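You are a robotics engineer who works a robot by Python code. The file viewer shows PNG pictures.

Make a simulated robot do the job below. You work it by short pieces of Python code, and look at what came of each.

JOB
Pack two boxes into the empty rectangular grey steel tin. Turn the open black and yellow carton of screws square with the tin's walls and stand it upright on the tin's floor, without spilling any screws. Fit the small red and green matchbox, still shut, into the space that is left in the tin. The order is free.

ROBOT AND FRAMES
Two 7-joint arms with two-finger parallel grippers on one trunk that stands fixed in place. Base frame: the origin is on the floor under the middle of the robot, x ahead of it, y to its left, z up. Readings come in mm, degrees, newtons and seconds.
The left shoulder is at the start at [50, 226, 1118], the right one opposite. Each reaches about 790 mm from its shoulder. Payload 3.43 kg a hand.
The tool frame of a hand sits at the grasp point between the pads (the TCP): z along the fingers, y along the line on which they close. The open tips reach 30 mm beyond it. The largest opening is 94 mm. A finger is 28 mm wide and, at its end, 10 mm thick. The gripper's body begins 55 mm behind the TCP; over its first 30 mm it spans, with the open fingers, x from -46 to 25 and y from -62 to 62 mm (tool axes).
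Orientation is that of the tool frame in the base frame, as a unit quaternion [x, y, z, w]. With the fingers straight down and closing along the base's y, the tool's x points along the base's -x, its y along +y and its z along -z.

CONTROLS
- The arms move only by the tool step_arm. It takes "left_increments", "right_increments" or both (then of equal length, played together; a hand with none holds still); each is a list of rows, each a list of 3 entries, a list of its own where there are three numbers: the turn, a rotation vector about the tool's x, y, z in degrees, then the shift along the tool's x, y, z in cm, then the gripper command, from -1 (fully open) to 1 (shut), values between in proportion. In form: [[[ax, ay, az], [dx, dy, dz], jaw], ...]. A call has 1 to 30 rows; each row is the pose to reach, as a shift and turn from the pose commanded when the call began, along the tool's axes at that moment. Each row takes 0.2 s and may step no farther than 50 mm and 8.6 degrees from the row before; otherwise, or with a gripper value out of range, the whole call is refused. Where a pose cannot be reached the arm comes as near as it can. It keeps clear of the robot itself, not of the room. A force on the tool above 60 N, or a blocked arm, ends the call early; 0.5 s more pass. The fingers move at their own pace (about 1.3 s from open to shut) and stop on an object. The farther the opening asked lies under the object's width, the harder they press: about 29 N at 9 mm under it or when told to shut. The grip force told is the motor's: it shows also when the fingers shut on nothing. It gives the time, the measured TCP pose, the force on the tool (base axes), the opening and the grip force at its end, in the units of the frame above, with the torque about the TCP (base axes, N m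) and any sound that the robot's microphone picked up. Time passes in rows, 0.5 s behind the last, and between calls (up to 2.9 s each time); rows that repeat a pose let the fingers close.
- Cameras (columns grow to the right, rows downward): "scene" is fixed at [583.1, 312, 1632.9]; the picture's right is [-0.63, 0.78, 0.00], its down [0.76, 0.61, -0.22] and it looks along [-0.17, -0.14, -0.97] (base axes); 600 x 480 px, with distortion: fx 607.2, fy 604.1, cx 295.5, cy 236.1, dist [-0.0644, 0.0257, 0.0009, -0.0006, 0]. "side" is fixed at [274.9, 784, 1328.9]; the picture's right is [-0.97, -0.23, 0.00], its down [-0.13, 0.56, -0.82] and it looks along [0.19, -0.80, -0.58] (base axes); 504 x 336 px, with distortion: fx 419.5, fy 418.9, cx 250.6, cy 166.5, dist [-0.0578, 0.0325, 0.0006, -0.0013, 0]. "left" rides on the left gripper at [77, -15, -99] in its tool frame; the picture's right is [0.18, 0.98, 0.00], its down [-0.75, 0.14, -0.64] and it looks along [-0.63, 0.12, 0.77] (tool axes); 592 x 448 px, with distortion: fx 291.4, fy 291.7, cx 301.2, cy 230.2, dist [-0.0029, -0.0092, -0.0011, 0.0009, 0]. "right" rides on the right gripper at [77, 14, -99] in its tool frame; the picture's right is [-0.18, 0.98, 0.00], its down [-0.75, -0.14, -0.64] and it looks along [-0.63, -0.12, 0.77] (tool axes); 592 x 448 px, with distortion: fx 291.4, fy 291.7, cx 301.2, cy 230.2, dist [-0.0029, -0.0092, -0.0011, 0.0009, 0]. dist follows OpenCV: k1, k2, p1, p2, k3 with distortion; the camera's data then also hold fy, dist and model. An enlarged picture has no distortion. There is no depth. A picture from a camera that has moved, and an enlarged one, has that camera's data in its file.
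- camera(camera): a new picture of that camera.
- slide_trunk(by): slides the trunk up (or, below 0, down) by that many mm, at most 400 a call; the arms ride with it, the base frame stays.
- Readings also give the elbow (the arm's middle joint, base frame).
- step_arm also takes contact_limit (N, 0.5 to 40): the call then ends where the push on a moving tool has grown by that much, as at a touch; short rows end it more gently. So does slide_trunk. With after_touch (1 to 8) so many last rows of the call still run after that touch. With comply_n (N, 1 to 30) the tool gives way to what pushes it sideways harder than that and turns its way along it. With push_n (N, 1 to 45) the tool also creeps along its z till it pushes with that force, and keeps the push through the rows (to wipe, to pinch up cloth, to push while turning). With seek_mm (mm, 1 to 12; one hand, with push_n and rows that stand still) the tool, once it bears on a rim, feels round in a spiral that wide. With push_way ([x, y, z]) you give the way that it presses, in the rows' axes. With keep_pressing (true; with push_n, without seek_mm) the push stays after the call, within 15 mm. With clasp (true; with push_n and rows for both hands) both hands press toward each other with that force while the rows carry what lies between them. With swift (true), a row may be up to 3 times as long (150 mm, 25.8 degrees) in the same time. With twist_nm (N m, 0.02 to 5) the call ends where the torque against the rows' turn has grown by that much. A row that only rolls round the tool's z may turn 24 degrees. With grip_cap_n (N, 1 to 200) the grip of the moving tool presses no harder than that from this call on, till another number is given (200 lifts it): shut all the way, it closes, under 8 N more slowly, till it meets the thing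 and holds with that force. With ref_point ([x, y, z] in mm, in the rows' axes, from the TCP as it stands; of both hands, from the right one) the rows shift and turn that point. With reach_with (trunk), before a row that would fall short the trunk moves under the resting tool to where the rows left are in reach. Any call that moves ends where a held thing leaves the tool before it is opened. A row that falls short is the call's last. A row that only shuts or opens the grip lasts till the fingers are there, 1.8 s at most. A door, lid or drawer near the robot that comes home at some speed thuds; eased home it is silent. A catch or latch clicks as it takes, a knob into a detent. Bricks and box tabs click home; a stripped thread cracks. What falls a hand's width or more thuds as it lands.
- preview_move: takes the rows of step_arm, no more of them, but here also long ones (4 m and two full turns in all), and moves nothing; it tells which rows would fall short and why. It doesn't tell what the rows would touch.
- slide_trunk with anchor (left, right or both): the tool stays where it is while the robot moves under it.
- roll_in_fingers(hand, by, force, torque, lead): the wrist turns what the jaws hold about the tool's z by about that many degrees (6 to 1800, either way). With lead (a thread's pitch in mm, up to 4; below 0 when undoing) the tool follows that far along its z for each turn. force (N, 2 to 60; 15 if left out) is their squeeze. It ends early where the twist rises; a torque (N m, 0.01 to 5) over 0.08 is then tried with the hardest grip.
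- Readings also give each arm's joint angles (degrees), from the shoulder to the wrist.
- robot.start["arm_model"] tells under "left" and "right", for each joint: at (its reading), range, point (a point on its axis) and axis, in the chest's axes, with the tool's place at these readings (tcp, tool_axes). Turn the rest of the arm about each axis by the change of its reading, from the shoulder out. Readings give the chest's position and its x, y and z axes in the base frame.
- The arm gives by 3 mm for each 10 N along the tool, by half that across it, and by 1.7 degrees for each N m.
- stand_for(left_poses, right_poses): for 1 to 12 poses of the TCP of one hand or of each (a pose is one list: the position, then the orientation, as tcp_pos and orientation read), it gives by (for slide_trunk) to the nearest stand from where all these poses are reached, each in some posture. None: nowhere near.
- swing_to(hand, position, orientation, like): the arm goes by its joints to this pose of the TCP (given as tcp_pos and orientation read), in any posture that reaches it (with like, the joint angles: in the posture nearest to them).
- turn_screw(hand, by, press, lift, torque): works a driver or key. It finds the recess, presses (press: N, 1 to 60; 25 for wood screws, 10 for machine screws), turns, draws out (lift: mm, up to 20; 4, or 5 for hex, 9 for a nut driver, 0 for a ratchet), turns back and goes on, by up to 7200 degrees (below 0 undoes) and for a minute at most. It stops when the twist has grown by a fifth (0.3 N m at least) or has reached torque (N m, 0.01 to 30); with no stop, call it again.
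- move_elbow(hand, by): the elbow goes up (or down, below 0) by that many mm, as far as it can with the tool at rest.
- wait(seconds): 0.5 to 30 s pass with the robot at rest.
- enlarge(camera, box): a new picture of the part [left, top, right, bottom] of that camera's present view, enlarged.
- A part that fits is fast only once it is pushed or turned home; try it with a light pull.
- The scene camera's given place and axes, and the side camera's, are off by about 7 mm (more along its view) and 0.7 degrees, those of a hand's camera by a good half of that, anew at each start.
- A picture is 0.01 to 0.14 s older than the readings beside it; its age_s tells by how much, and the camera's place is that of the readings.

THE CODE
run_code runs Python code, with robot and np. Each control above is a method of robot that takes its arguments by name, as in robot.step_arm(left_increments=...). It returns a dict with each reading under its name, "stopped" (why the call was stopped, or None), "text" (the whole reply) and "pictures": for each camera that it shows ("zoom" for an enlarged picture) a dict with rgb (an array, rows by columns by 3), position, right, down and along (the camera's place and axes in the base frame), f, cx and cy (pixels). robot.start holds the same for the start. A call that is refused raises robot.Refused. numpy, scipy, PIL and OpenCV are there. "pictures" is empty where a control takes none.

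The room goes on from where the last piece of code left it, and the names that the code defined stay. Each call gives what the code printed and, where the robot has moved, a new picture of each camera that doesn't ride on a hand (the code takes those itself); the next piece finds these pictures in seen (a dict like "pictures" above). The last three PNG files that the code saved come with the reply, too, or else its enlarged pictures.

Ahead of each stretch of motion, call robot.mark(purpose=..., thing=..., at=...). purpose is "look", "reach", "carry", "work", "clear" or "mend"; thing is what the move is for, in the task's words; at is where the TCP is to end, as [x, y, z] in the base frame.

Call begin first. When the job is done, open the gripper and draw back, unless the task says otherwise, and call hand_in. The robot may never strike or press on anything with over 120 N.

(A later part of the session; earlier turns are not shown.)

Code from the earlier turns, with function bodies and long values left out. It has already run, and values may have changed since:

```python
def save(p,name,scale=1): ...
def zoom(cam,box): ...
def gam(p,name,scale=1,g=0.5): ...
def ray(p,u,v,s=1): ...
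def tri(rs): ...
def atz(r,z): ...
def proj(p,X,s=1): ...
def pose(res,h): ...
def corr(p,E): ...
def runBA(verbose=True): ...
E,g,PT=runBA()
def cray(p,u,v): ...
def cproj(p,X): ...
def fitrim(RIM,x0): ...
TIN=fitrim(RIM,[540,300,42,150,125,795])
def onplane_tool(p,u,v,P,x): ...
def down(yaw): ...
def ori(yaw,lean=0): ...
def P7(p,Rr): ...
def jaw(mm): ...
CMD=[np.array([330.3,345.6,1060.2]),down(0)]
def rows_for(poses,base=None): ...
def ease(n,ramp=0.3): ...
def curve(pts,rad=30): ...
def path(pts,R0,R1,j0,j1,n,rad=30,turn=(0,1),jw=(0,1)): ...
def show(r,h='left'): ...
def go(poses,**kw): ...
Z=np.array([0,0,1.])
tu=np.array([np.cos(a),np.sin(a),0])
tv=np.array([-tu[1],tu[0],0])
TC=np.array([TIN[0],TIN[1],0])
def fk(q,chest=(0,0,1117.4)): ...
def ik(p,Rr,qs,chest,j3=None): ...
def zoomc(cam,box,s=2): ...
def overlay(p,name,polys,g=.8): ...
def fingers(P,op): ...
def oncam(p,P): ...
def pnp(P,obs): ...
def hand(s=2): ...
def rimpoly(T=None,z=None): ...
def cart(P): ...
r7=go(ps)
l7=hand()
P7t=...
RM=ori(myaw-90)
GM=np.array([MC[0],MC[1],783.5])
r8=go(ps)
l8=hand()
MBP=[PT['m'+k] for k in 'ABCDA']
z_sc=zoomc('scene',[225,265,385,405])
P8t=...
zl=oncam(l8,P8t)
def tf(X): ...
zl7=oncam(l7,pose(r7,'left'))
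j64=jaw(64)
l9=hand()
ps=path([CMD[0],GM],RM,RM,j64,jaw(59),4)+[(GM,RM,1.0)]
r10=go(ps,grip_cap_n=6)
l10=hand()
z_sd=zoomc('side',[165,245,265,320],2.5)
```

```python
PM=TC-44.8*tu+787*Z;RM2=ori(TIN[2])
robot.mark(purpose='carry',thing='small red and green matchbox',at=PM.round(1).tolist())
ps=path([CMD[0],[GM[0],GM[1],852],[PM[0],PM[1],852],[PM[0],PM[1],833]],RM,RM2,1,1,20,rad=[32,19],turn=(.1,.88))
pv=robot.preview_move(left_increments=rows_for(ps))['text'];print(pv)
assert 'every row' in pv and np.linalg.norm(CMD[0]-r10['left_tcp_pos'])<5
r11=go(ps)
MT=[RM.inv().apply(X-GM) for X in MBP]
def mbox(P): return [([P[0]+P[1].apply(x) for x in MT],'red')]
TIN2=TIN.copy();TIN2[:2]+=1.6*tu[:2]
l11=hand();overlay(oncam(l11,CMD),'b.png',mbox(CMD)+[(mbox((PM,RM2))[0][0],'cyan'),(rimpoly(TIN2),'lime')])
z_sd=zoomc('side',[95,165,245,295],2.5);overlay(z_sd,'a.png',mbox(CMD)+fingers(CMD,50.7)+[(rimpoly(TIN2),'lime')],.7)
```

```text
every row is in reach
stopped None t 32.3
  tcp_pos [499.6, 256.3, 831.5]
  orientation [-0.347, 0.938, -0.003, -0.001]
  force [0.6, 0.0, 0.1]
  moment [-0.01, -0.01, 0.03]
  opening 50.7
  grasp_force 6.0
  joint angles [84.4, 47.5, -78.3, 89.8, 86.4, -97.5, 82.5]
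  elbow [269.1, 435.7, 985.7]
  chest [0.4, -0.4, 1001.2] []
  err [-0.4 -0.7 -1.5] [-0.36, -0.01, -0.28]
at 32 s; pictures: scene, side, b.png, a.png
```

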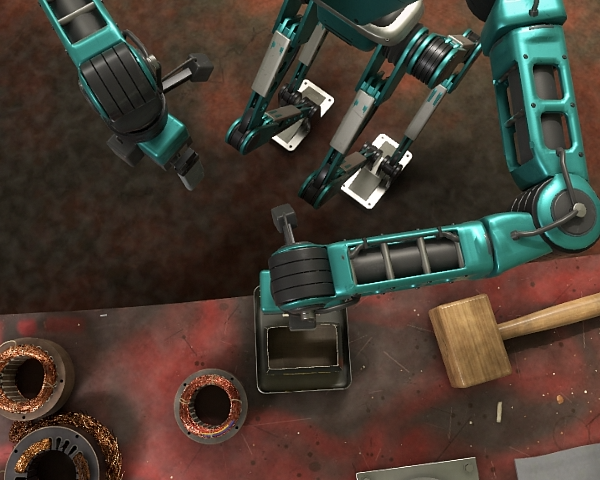

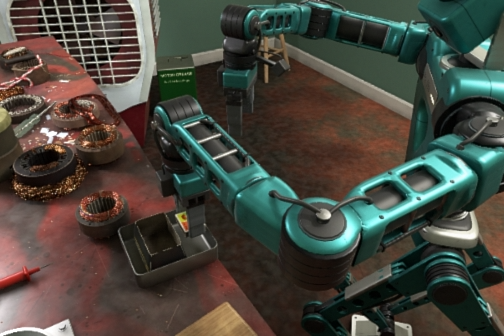

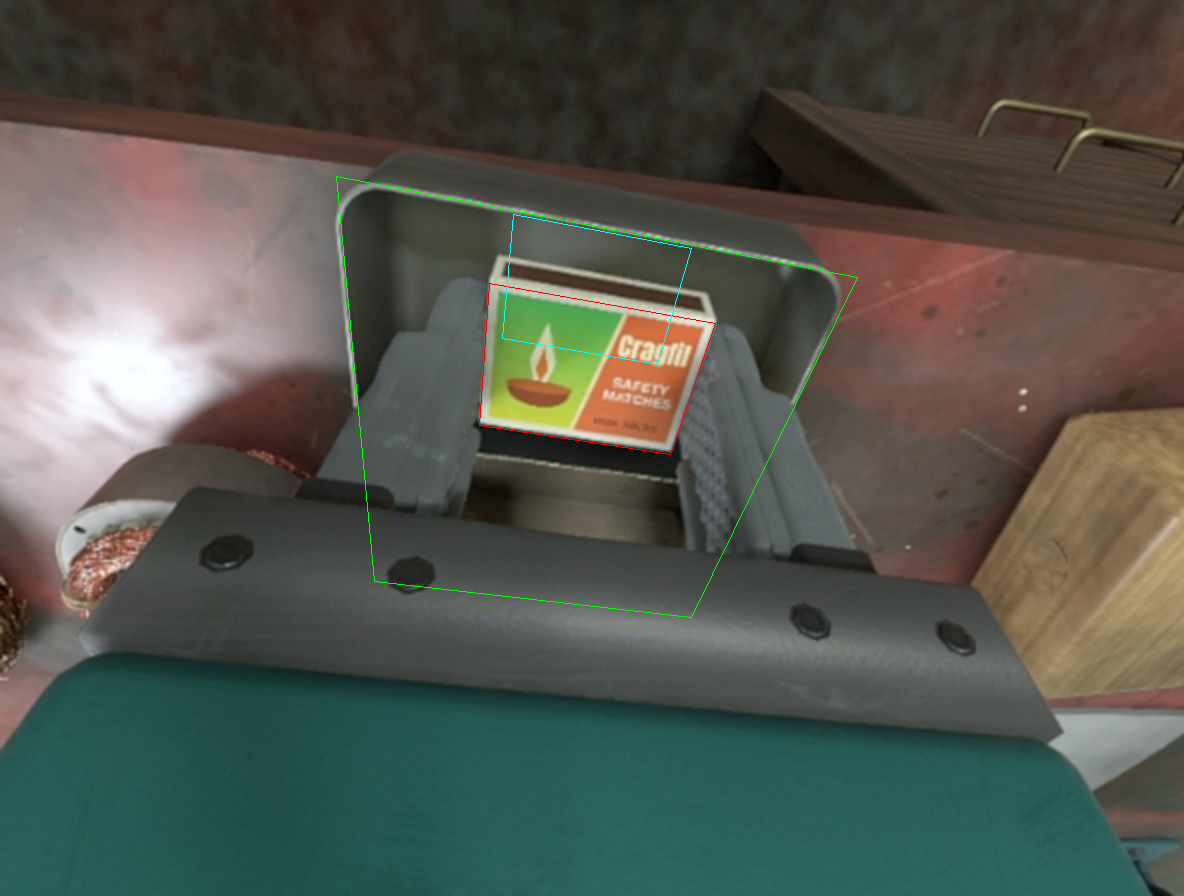

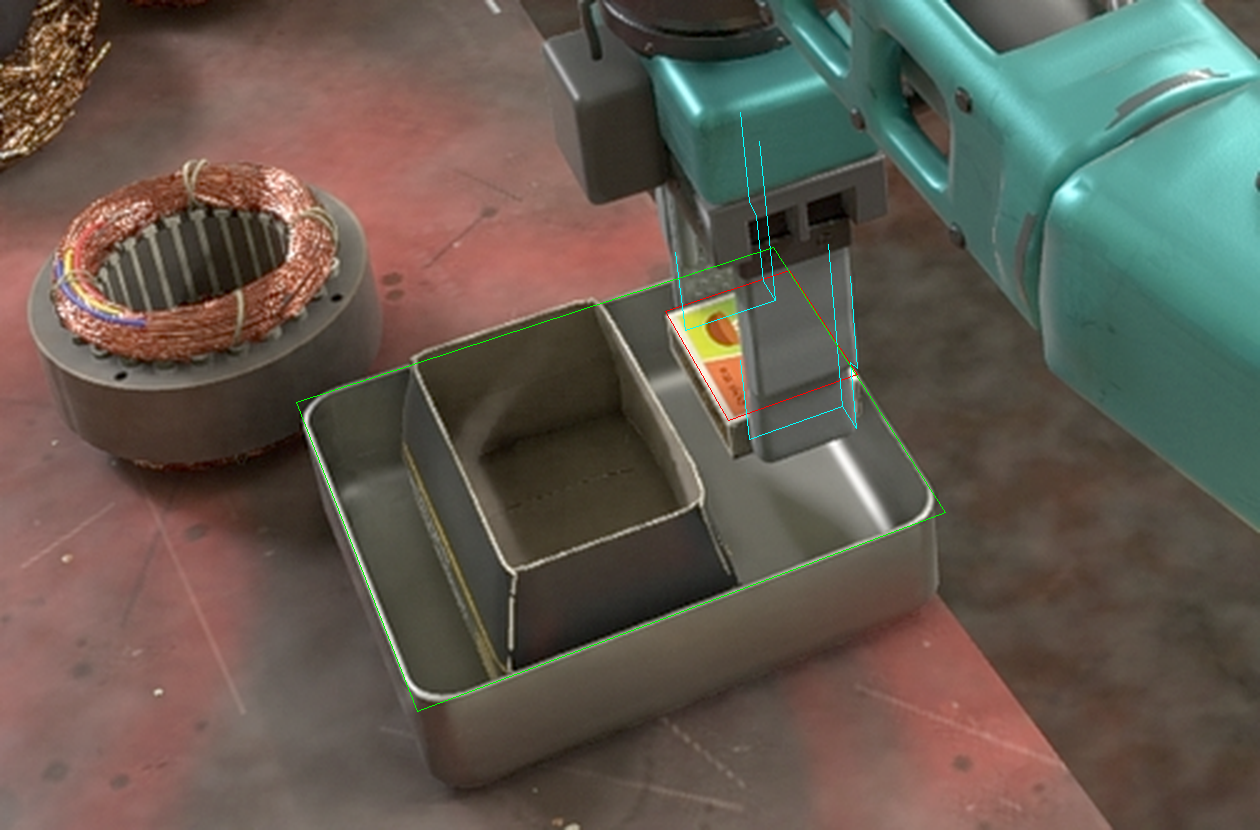

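```python
robot.mark(purpose='carry',thing='small red and green matchbox',at=PM.round(1).tolist())
zs=[43,38,33,28,23,18,13,9,6,4,2.5,1.5,0.7,0,-0.7,-1.4,-2]
r12=go([(PM+z*Z,RM2,1) for z in zs],contact_limit=3)
l12=hand();overlay(oncam(l12,(PM,RM2)),'b.png',mbox((PM,RM2))+[(rimpoly(TIN2),'lime')])
z_sd=zoomc('side',[95,165,245,295],2.5);overlay(z_sd,'a.png',mbox((PM,RM2))+[(rimpoly(TIN2),'lime')],.7)
```

```text
stopped stopped in row 16 (left hand): the force on the tool changed by as much as was asked; the commanded pose now lies on the row's line, as far along as the tool got t 35.9
  tcp_pos [501.1, 256.6, 787.7]
  orientation [-0.347, 0.938, -0.003, -0.001]
  force [-0.3, -0.2, 0.6]
  moment [0.01, -0.02, 0.02]
  opening 50.7
  grasp_force 5.7
  joint angles [79.6, 47.6, -79.5, 89.7, 83.2, -92.7, 82.1]
  elbow [267.5, 435.1, 969.0]
  chest [0.4, -0.4, 1001.2] []
time: 35.9
left_tcp_pos: [501.1, 256.6, 787.7]
left_orientation: [-0.347, 0.938, -0.003, -0.001]
left_force: [-0.3, -0.2, 0.6]
left_moment: [0.01, -0.02, 0.02]
left_opening: 50.7
left_grasp_force: 5.7
left_joint angles: [79.6, 47.6, -79.5, 89.7, 83.2, -92.7, 82.1]
left_elbow: [267.5, 435.1, 969.0]
right_tcp_pos: [466.9, 0.5, 905.8]
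right_orientation: [0.0, 1.0, 0.001, 0.0]
right_force: [0.6, -0.3, 0.6]
right_moment: [0.03, -0.02, 0.0]
right_opening: 94.1
right_grasp_force: 0.0
right_joint angles: [96.2, 10.8, -80.7, 80.1, -85.7, 101.3, -109.9]
right_elbow: [350.1, -262.1, 1037.9]
left joints allow a turn about the tool's z of: [250.0, -90.0]
trunk travel left (down, up): [-29.0, 237.0]
chest position: [0.4, -0.4, 1001.2]
chest axes: [[1.0, 0.0, 0.0], [0.0, 1.0, 0.0], [0.0, 0.0, 1.0]]
stopped in row 16 (left hand): the force on the tool changed by as much as was asked; the commanded pose now lies on the row's line, as far along as the tool got
  err [0. 0. 0.] [0.0, 0.0, 0.0]
at 36 s; pictures: scene, side, b.png, a.png
```

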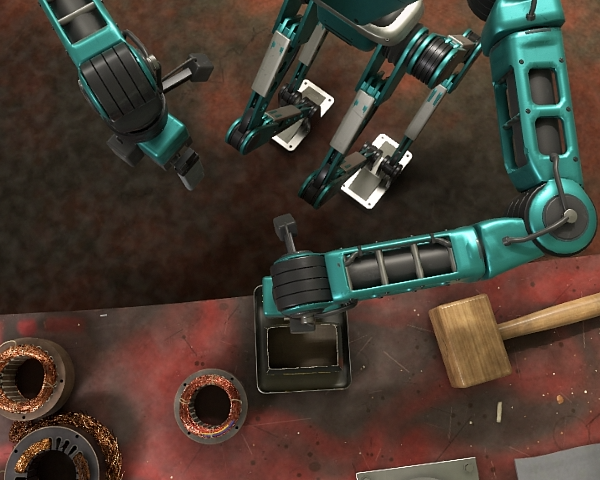

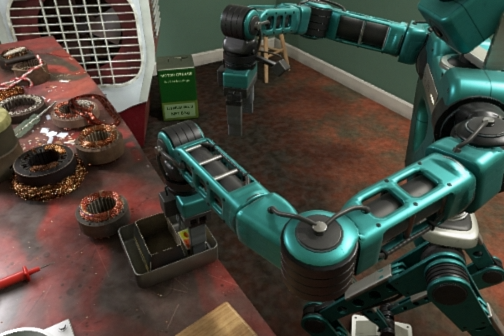

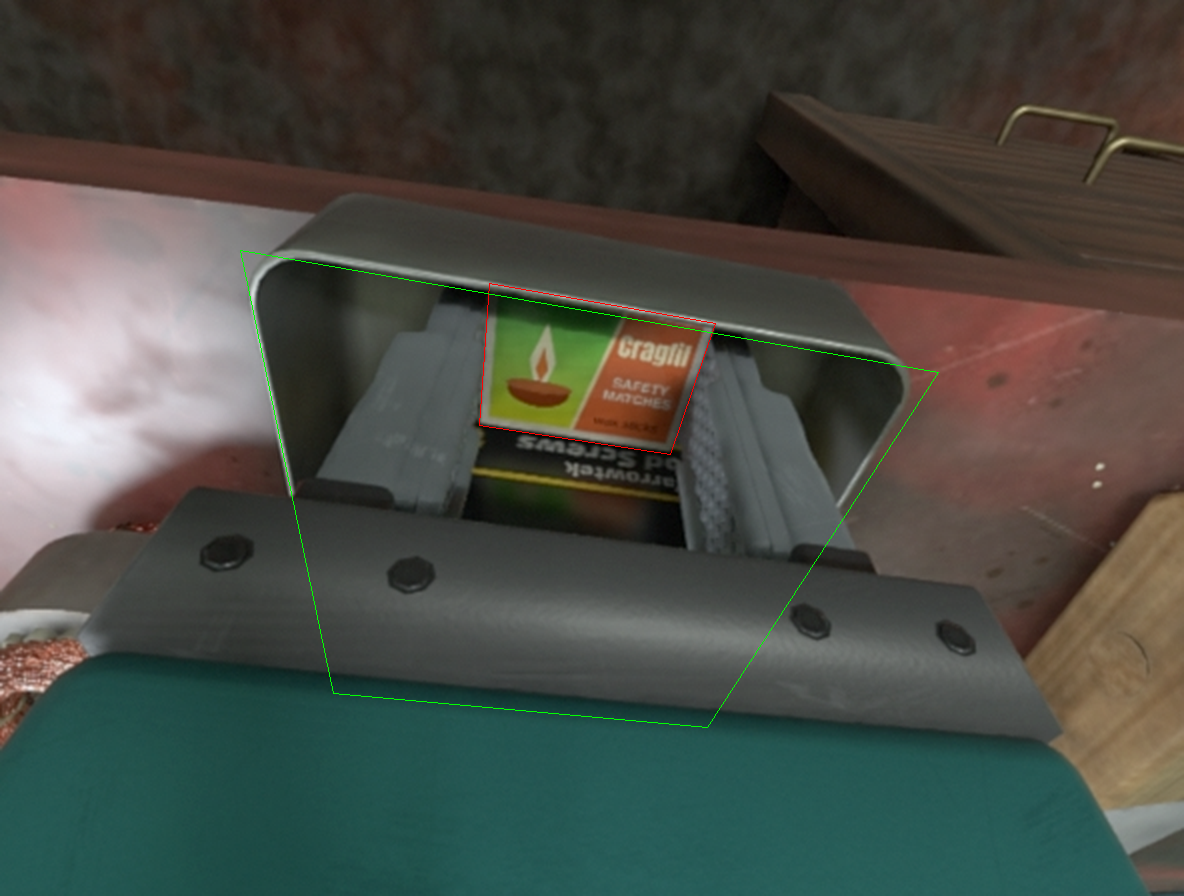

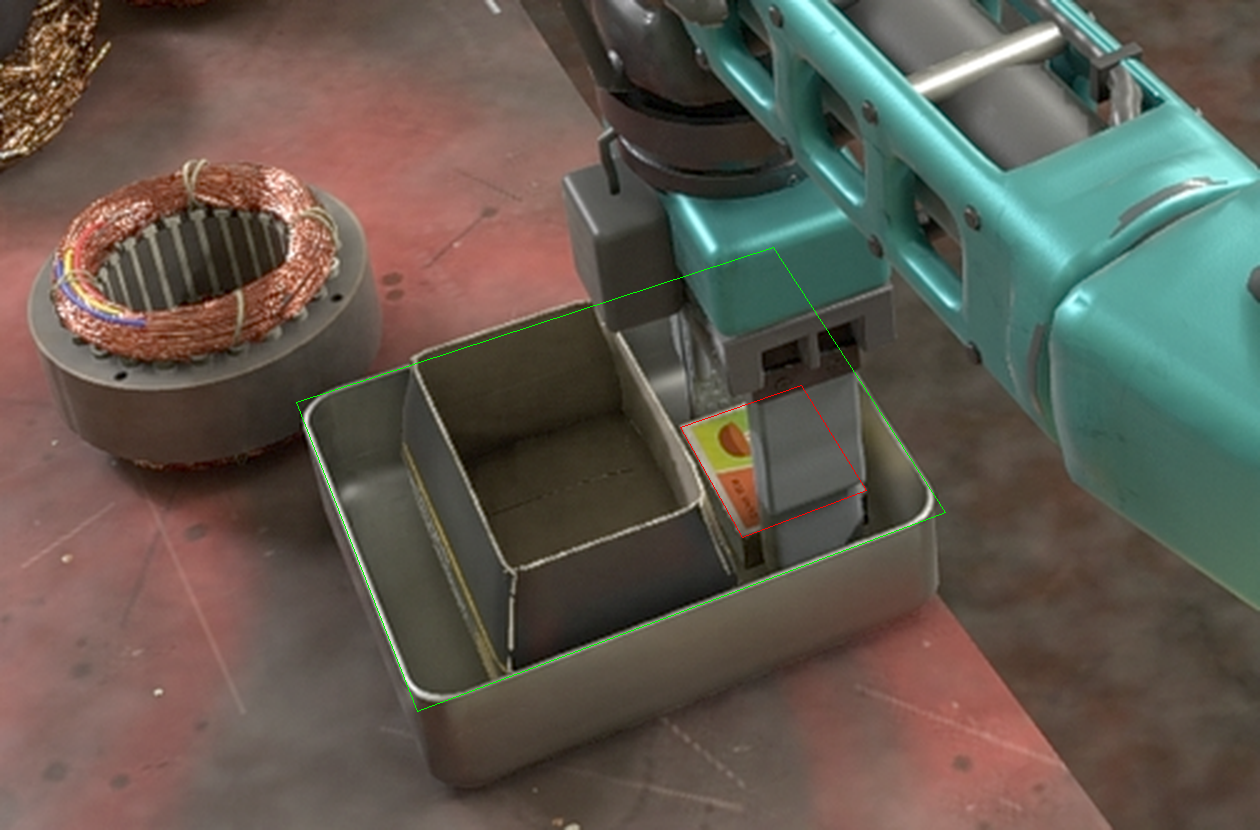

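```python
CMD[0]=PM+0.3*Z;CMD[1]=RM2
END=np.array([420,250,925.])
robot.mark(purpose='clear',thing='small red and green matchbox',at=END.tolist())
j=jaw(62)
ps=[(CMD[0].copy(),RM2,j)]+path([CMD[0],[PM[0],PM[1],885],END],RM2,RM2,j,-1,11,rad=40,jw=(.4,.9))
pv=robot.preview_move(left_increments=rows_for(ps))['text'];print(pv)
assert 'every row' in pv and np.linalg.norm(CMD[0]-r12['left_tcp_pos'])<5
r13=go(ps)
z_sd=zoomc('side',[95,165,245,295],2.5);overlay(z_sd,'a.png',[],.8)
z_sc=zoomc('scene',[225,265,385,405]);overlay(z_sc,'b.png',[],.8)
z_m=zoomc('side',[160,215,230,270],2);overlay(z_m,'c.png',[],.7)
```

```text
every row is in reach
stopped None t 38.8
  tcp_pos [419.4, 249.5, 925.4]
  orientation [-0.347, 0.938, 0.0, 0.002]
  force [-0.4, -0.8, -0.2]
  moment [0.01, -0.05, -0.02]
  opening 93.9
  grasp_force 0.0
  joint angles [96.2, 55.4, -76.2, 107.3, 99.1, -106.8, 94.4]
  elbow [238.3, 463.9, 1026.5]
  chest [-0.0, 0.3, 999.8] []
  err [-0.6 -0.5  0.4] [0.08, -0.21, -0.28]
at 39 s; pictures: scene, side, a.png, b.png, c.png
```

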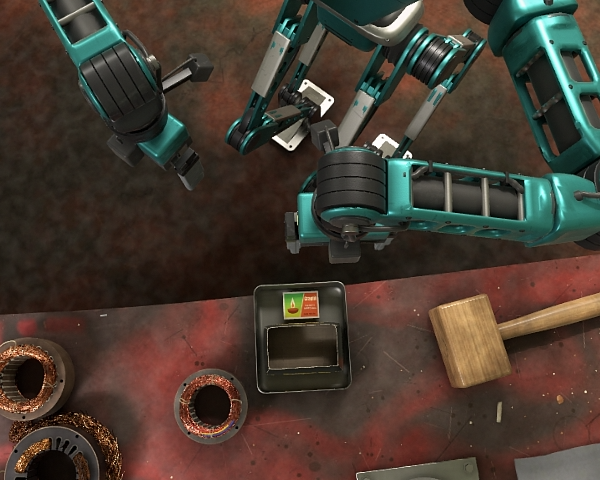

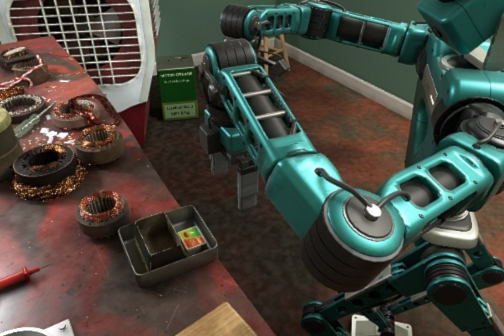

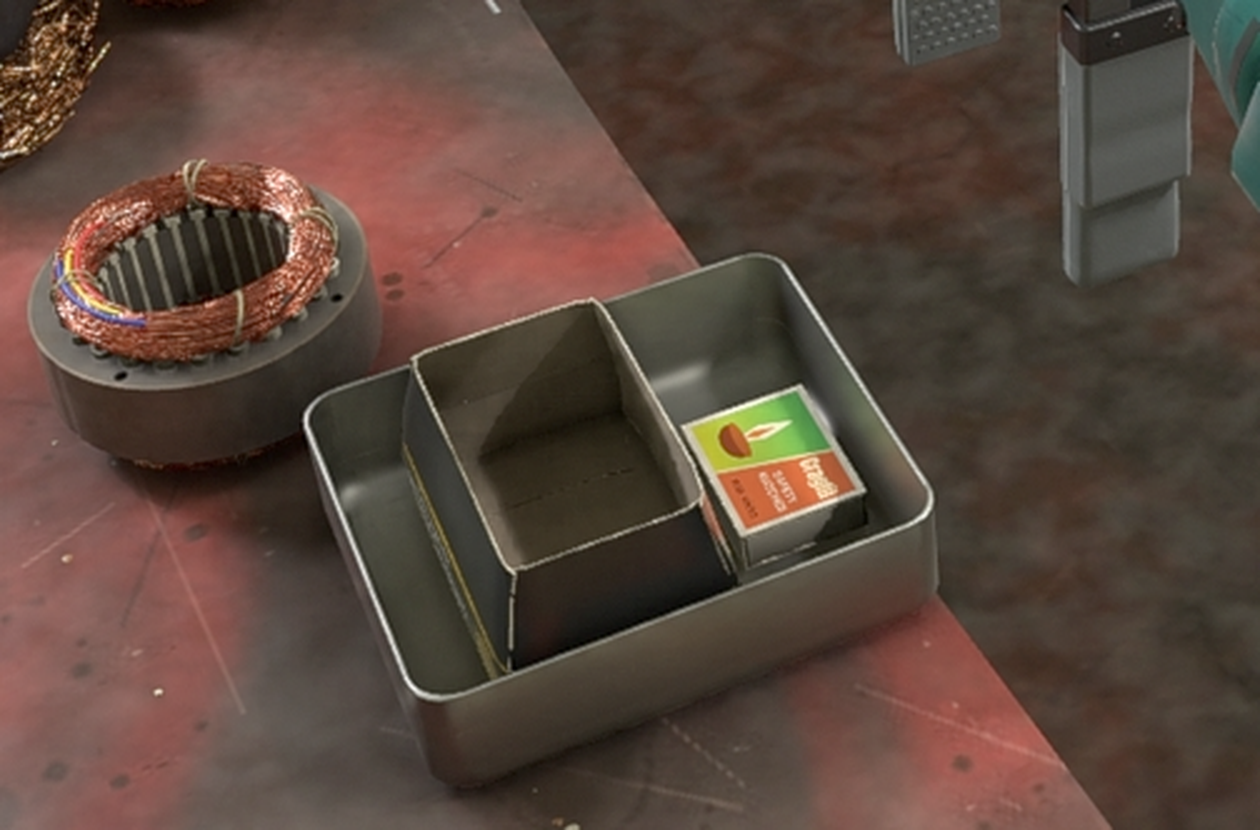

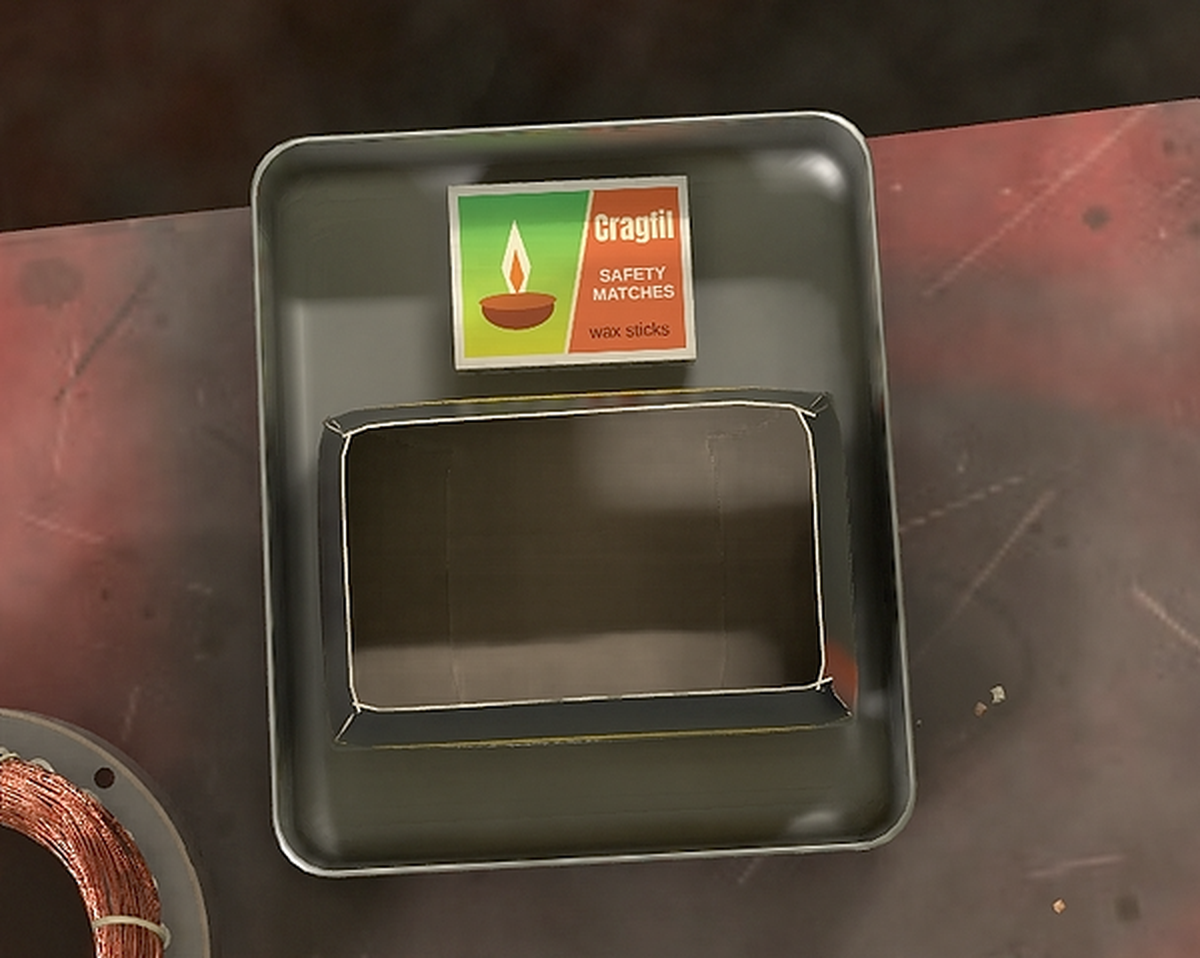

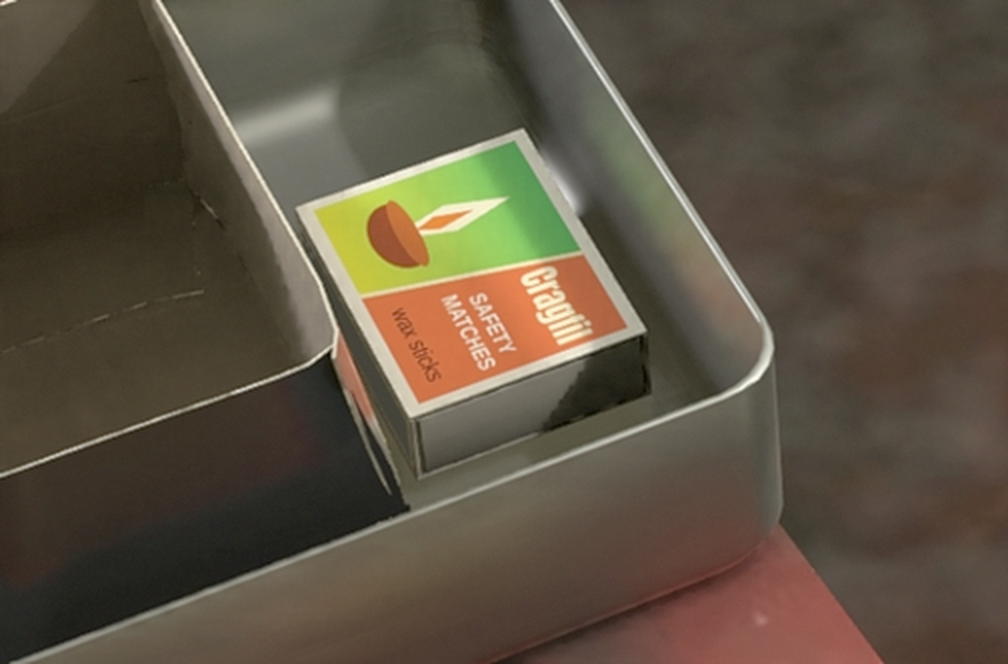

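Request:
hand_in()

```text
Handed in.
```

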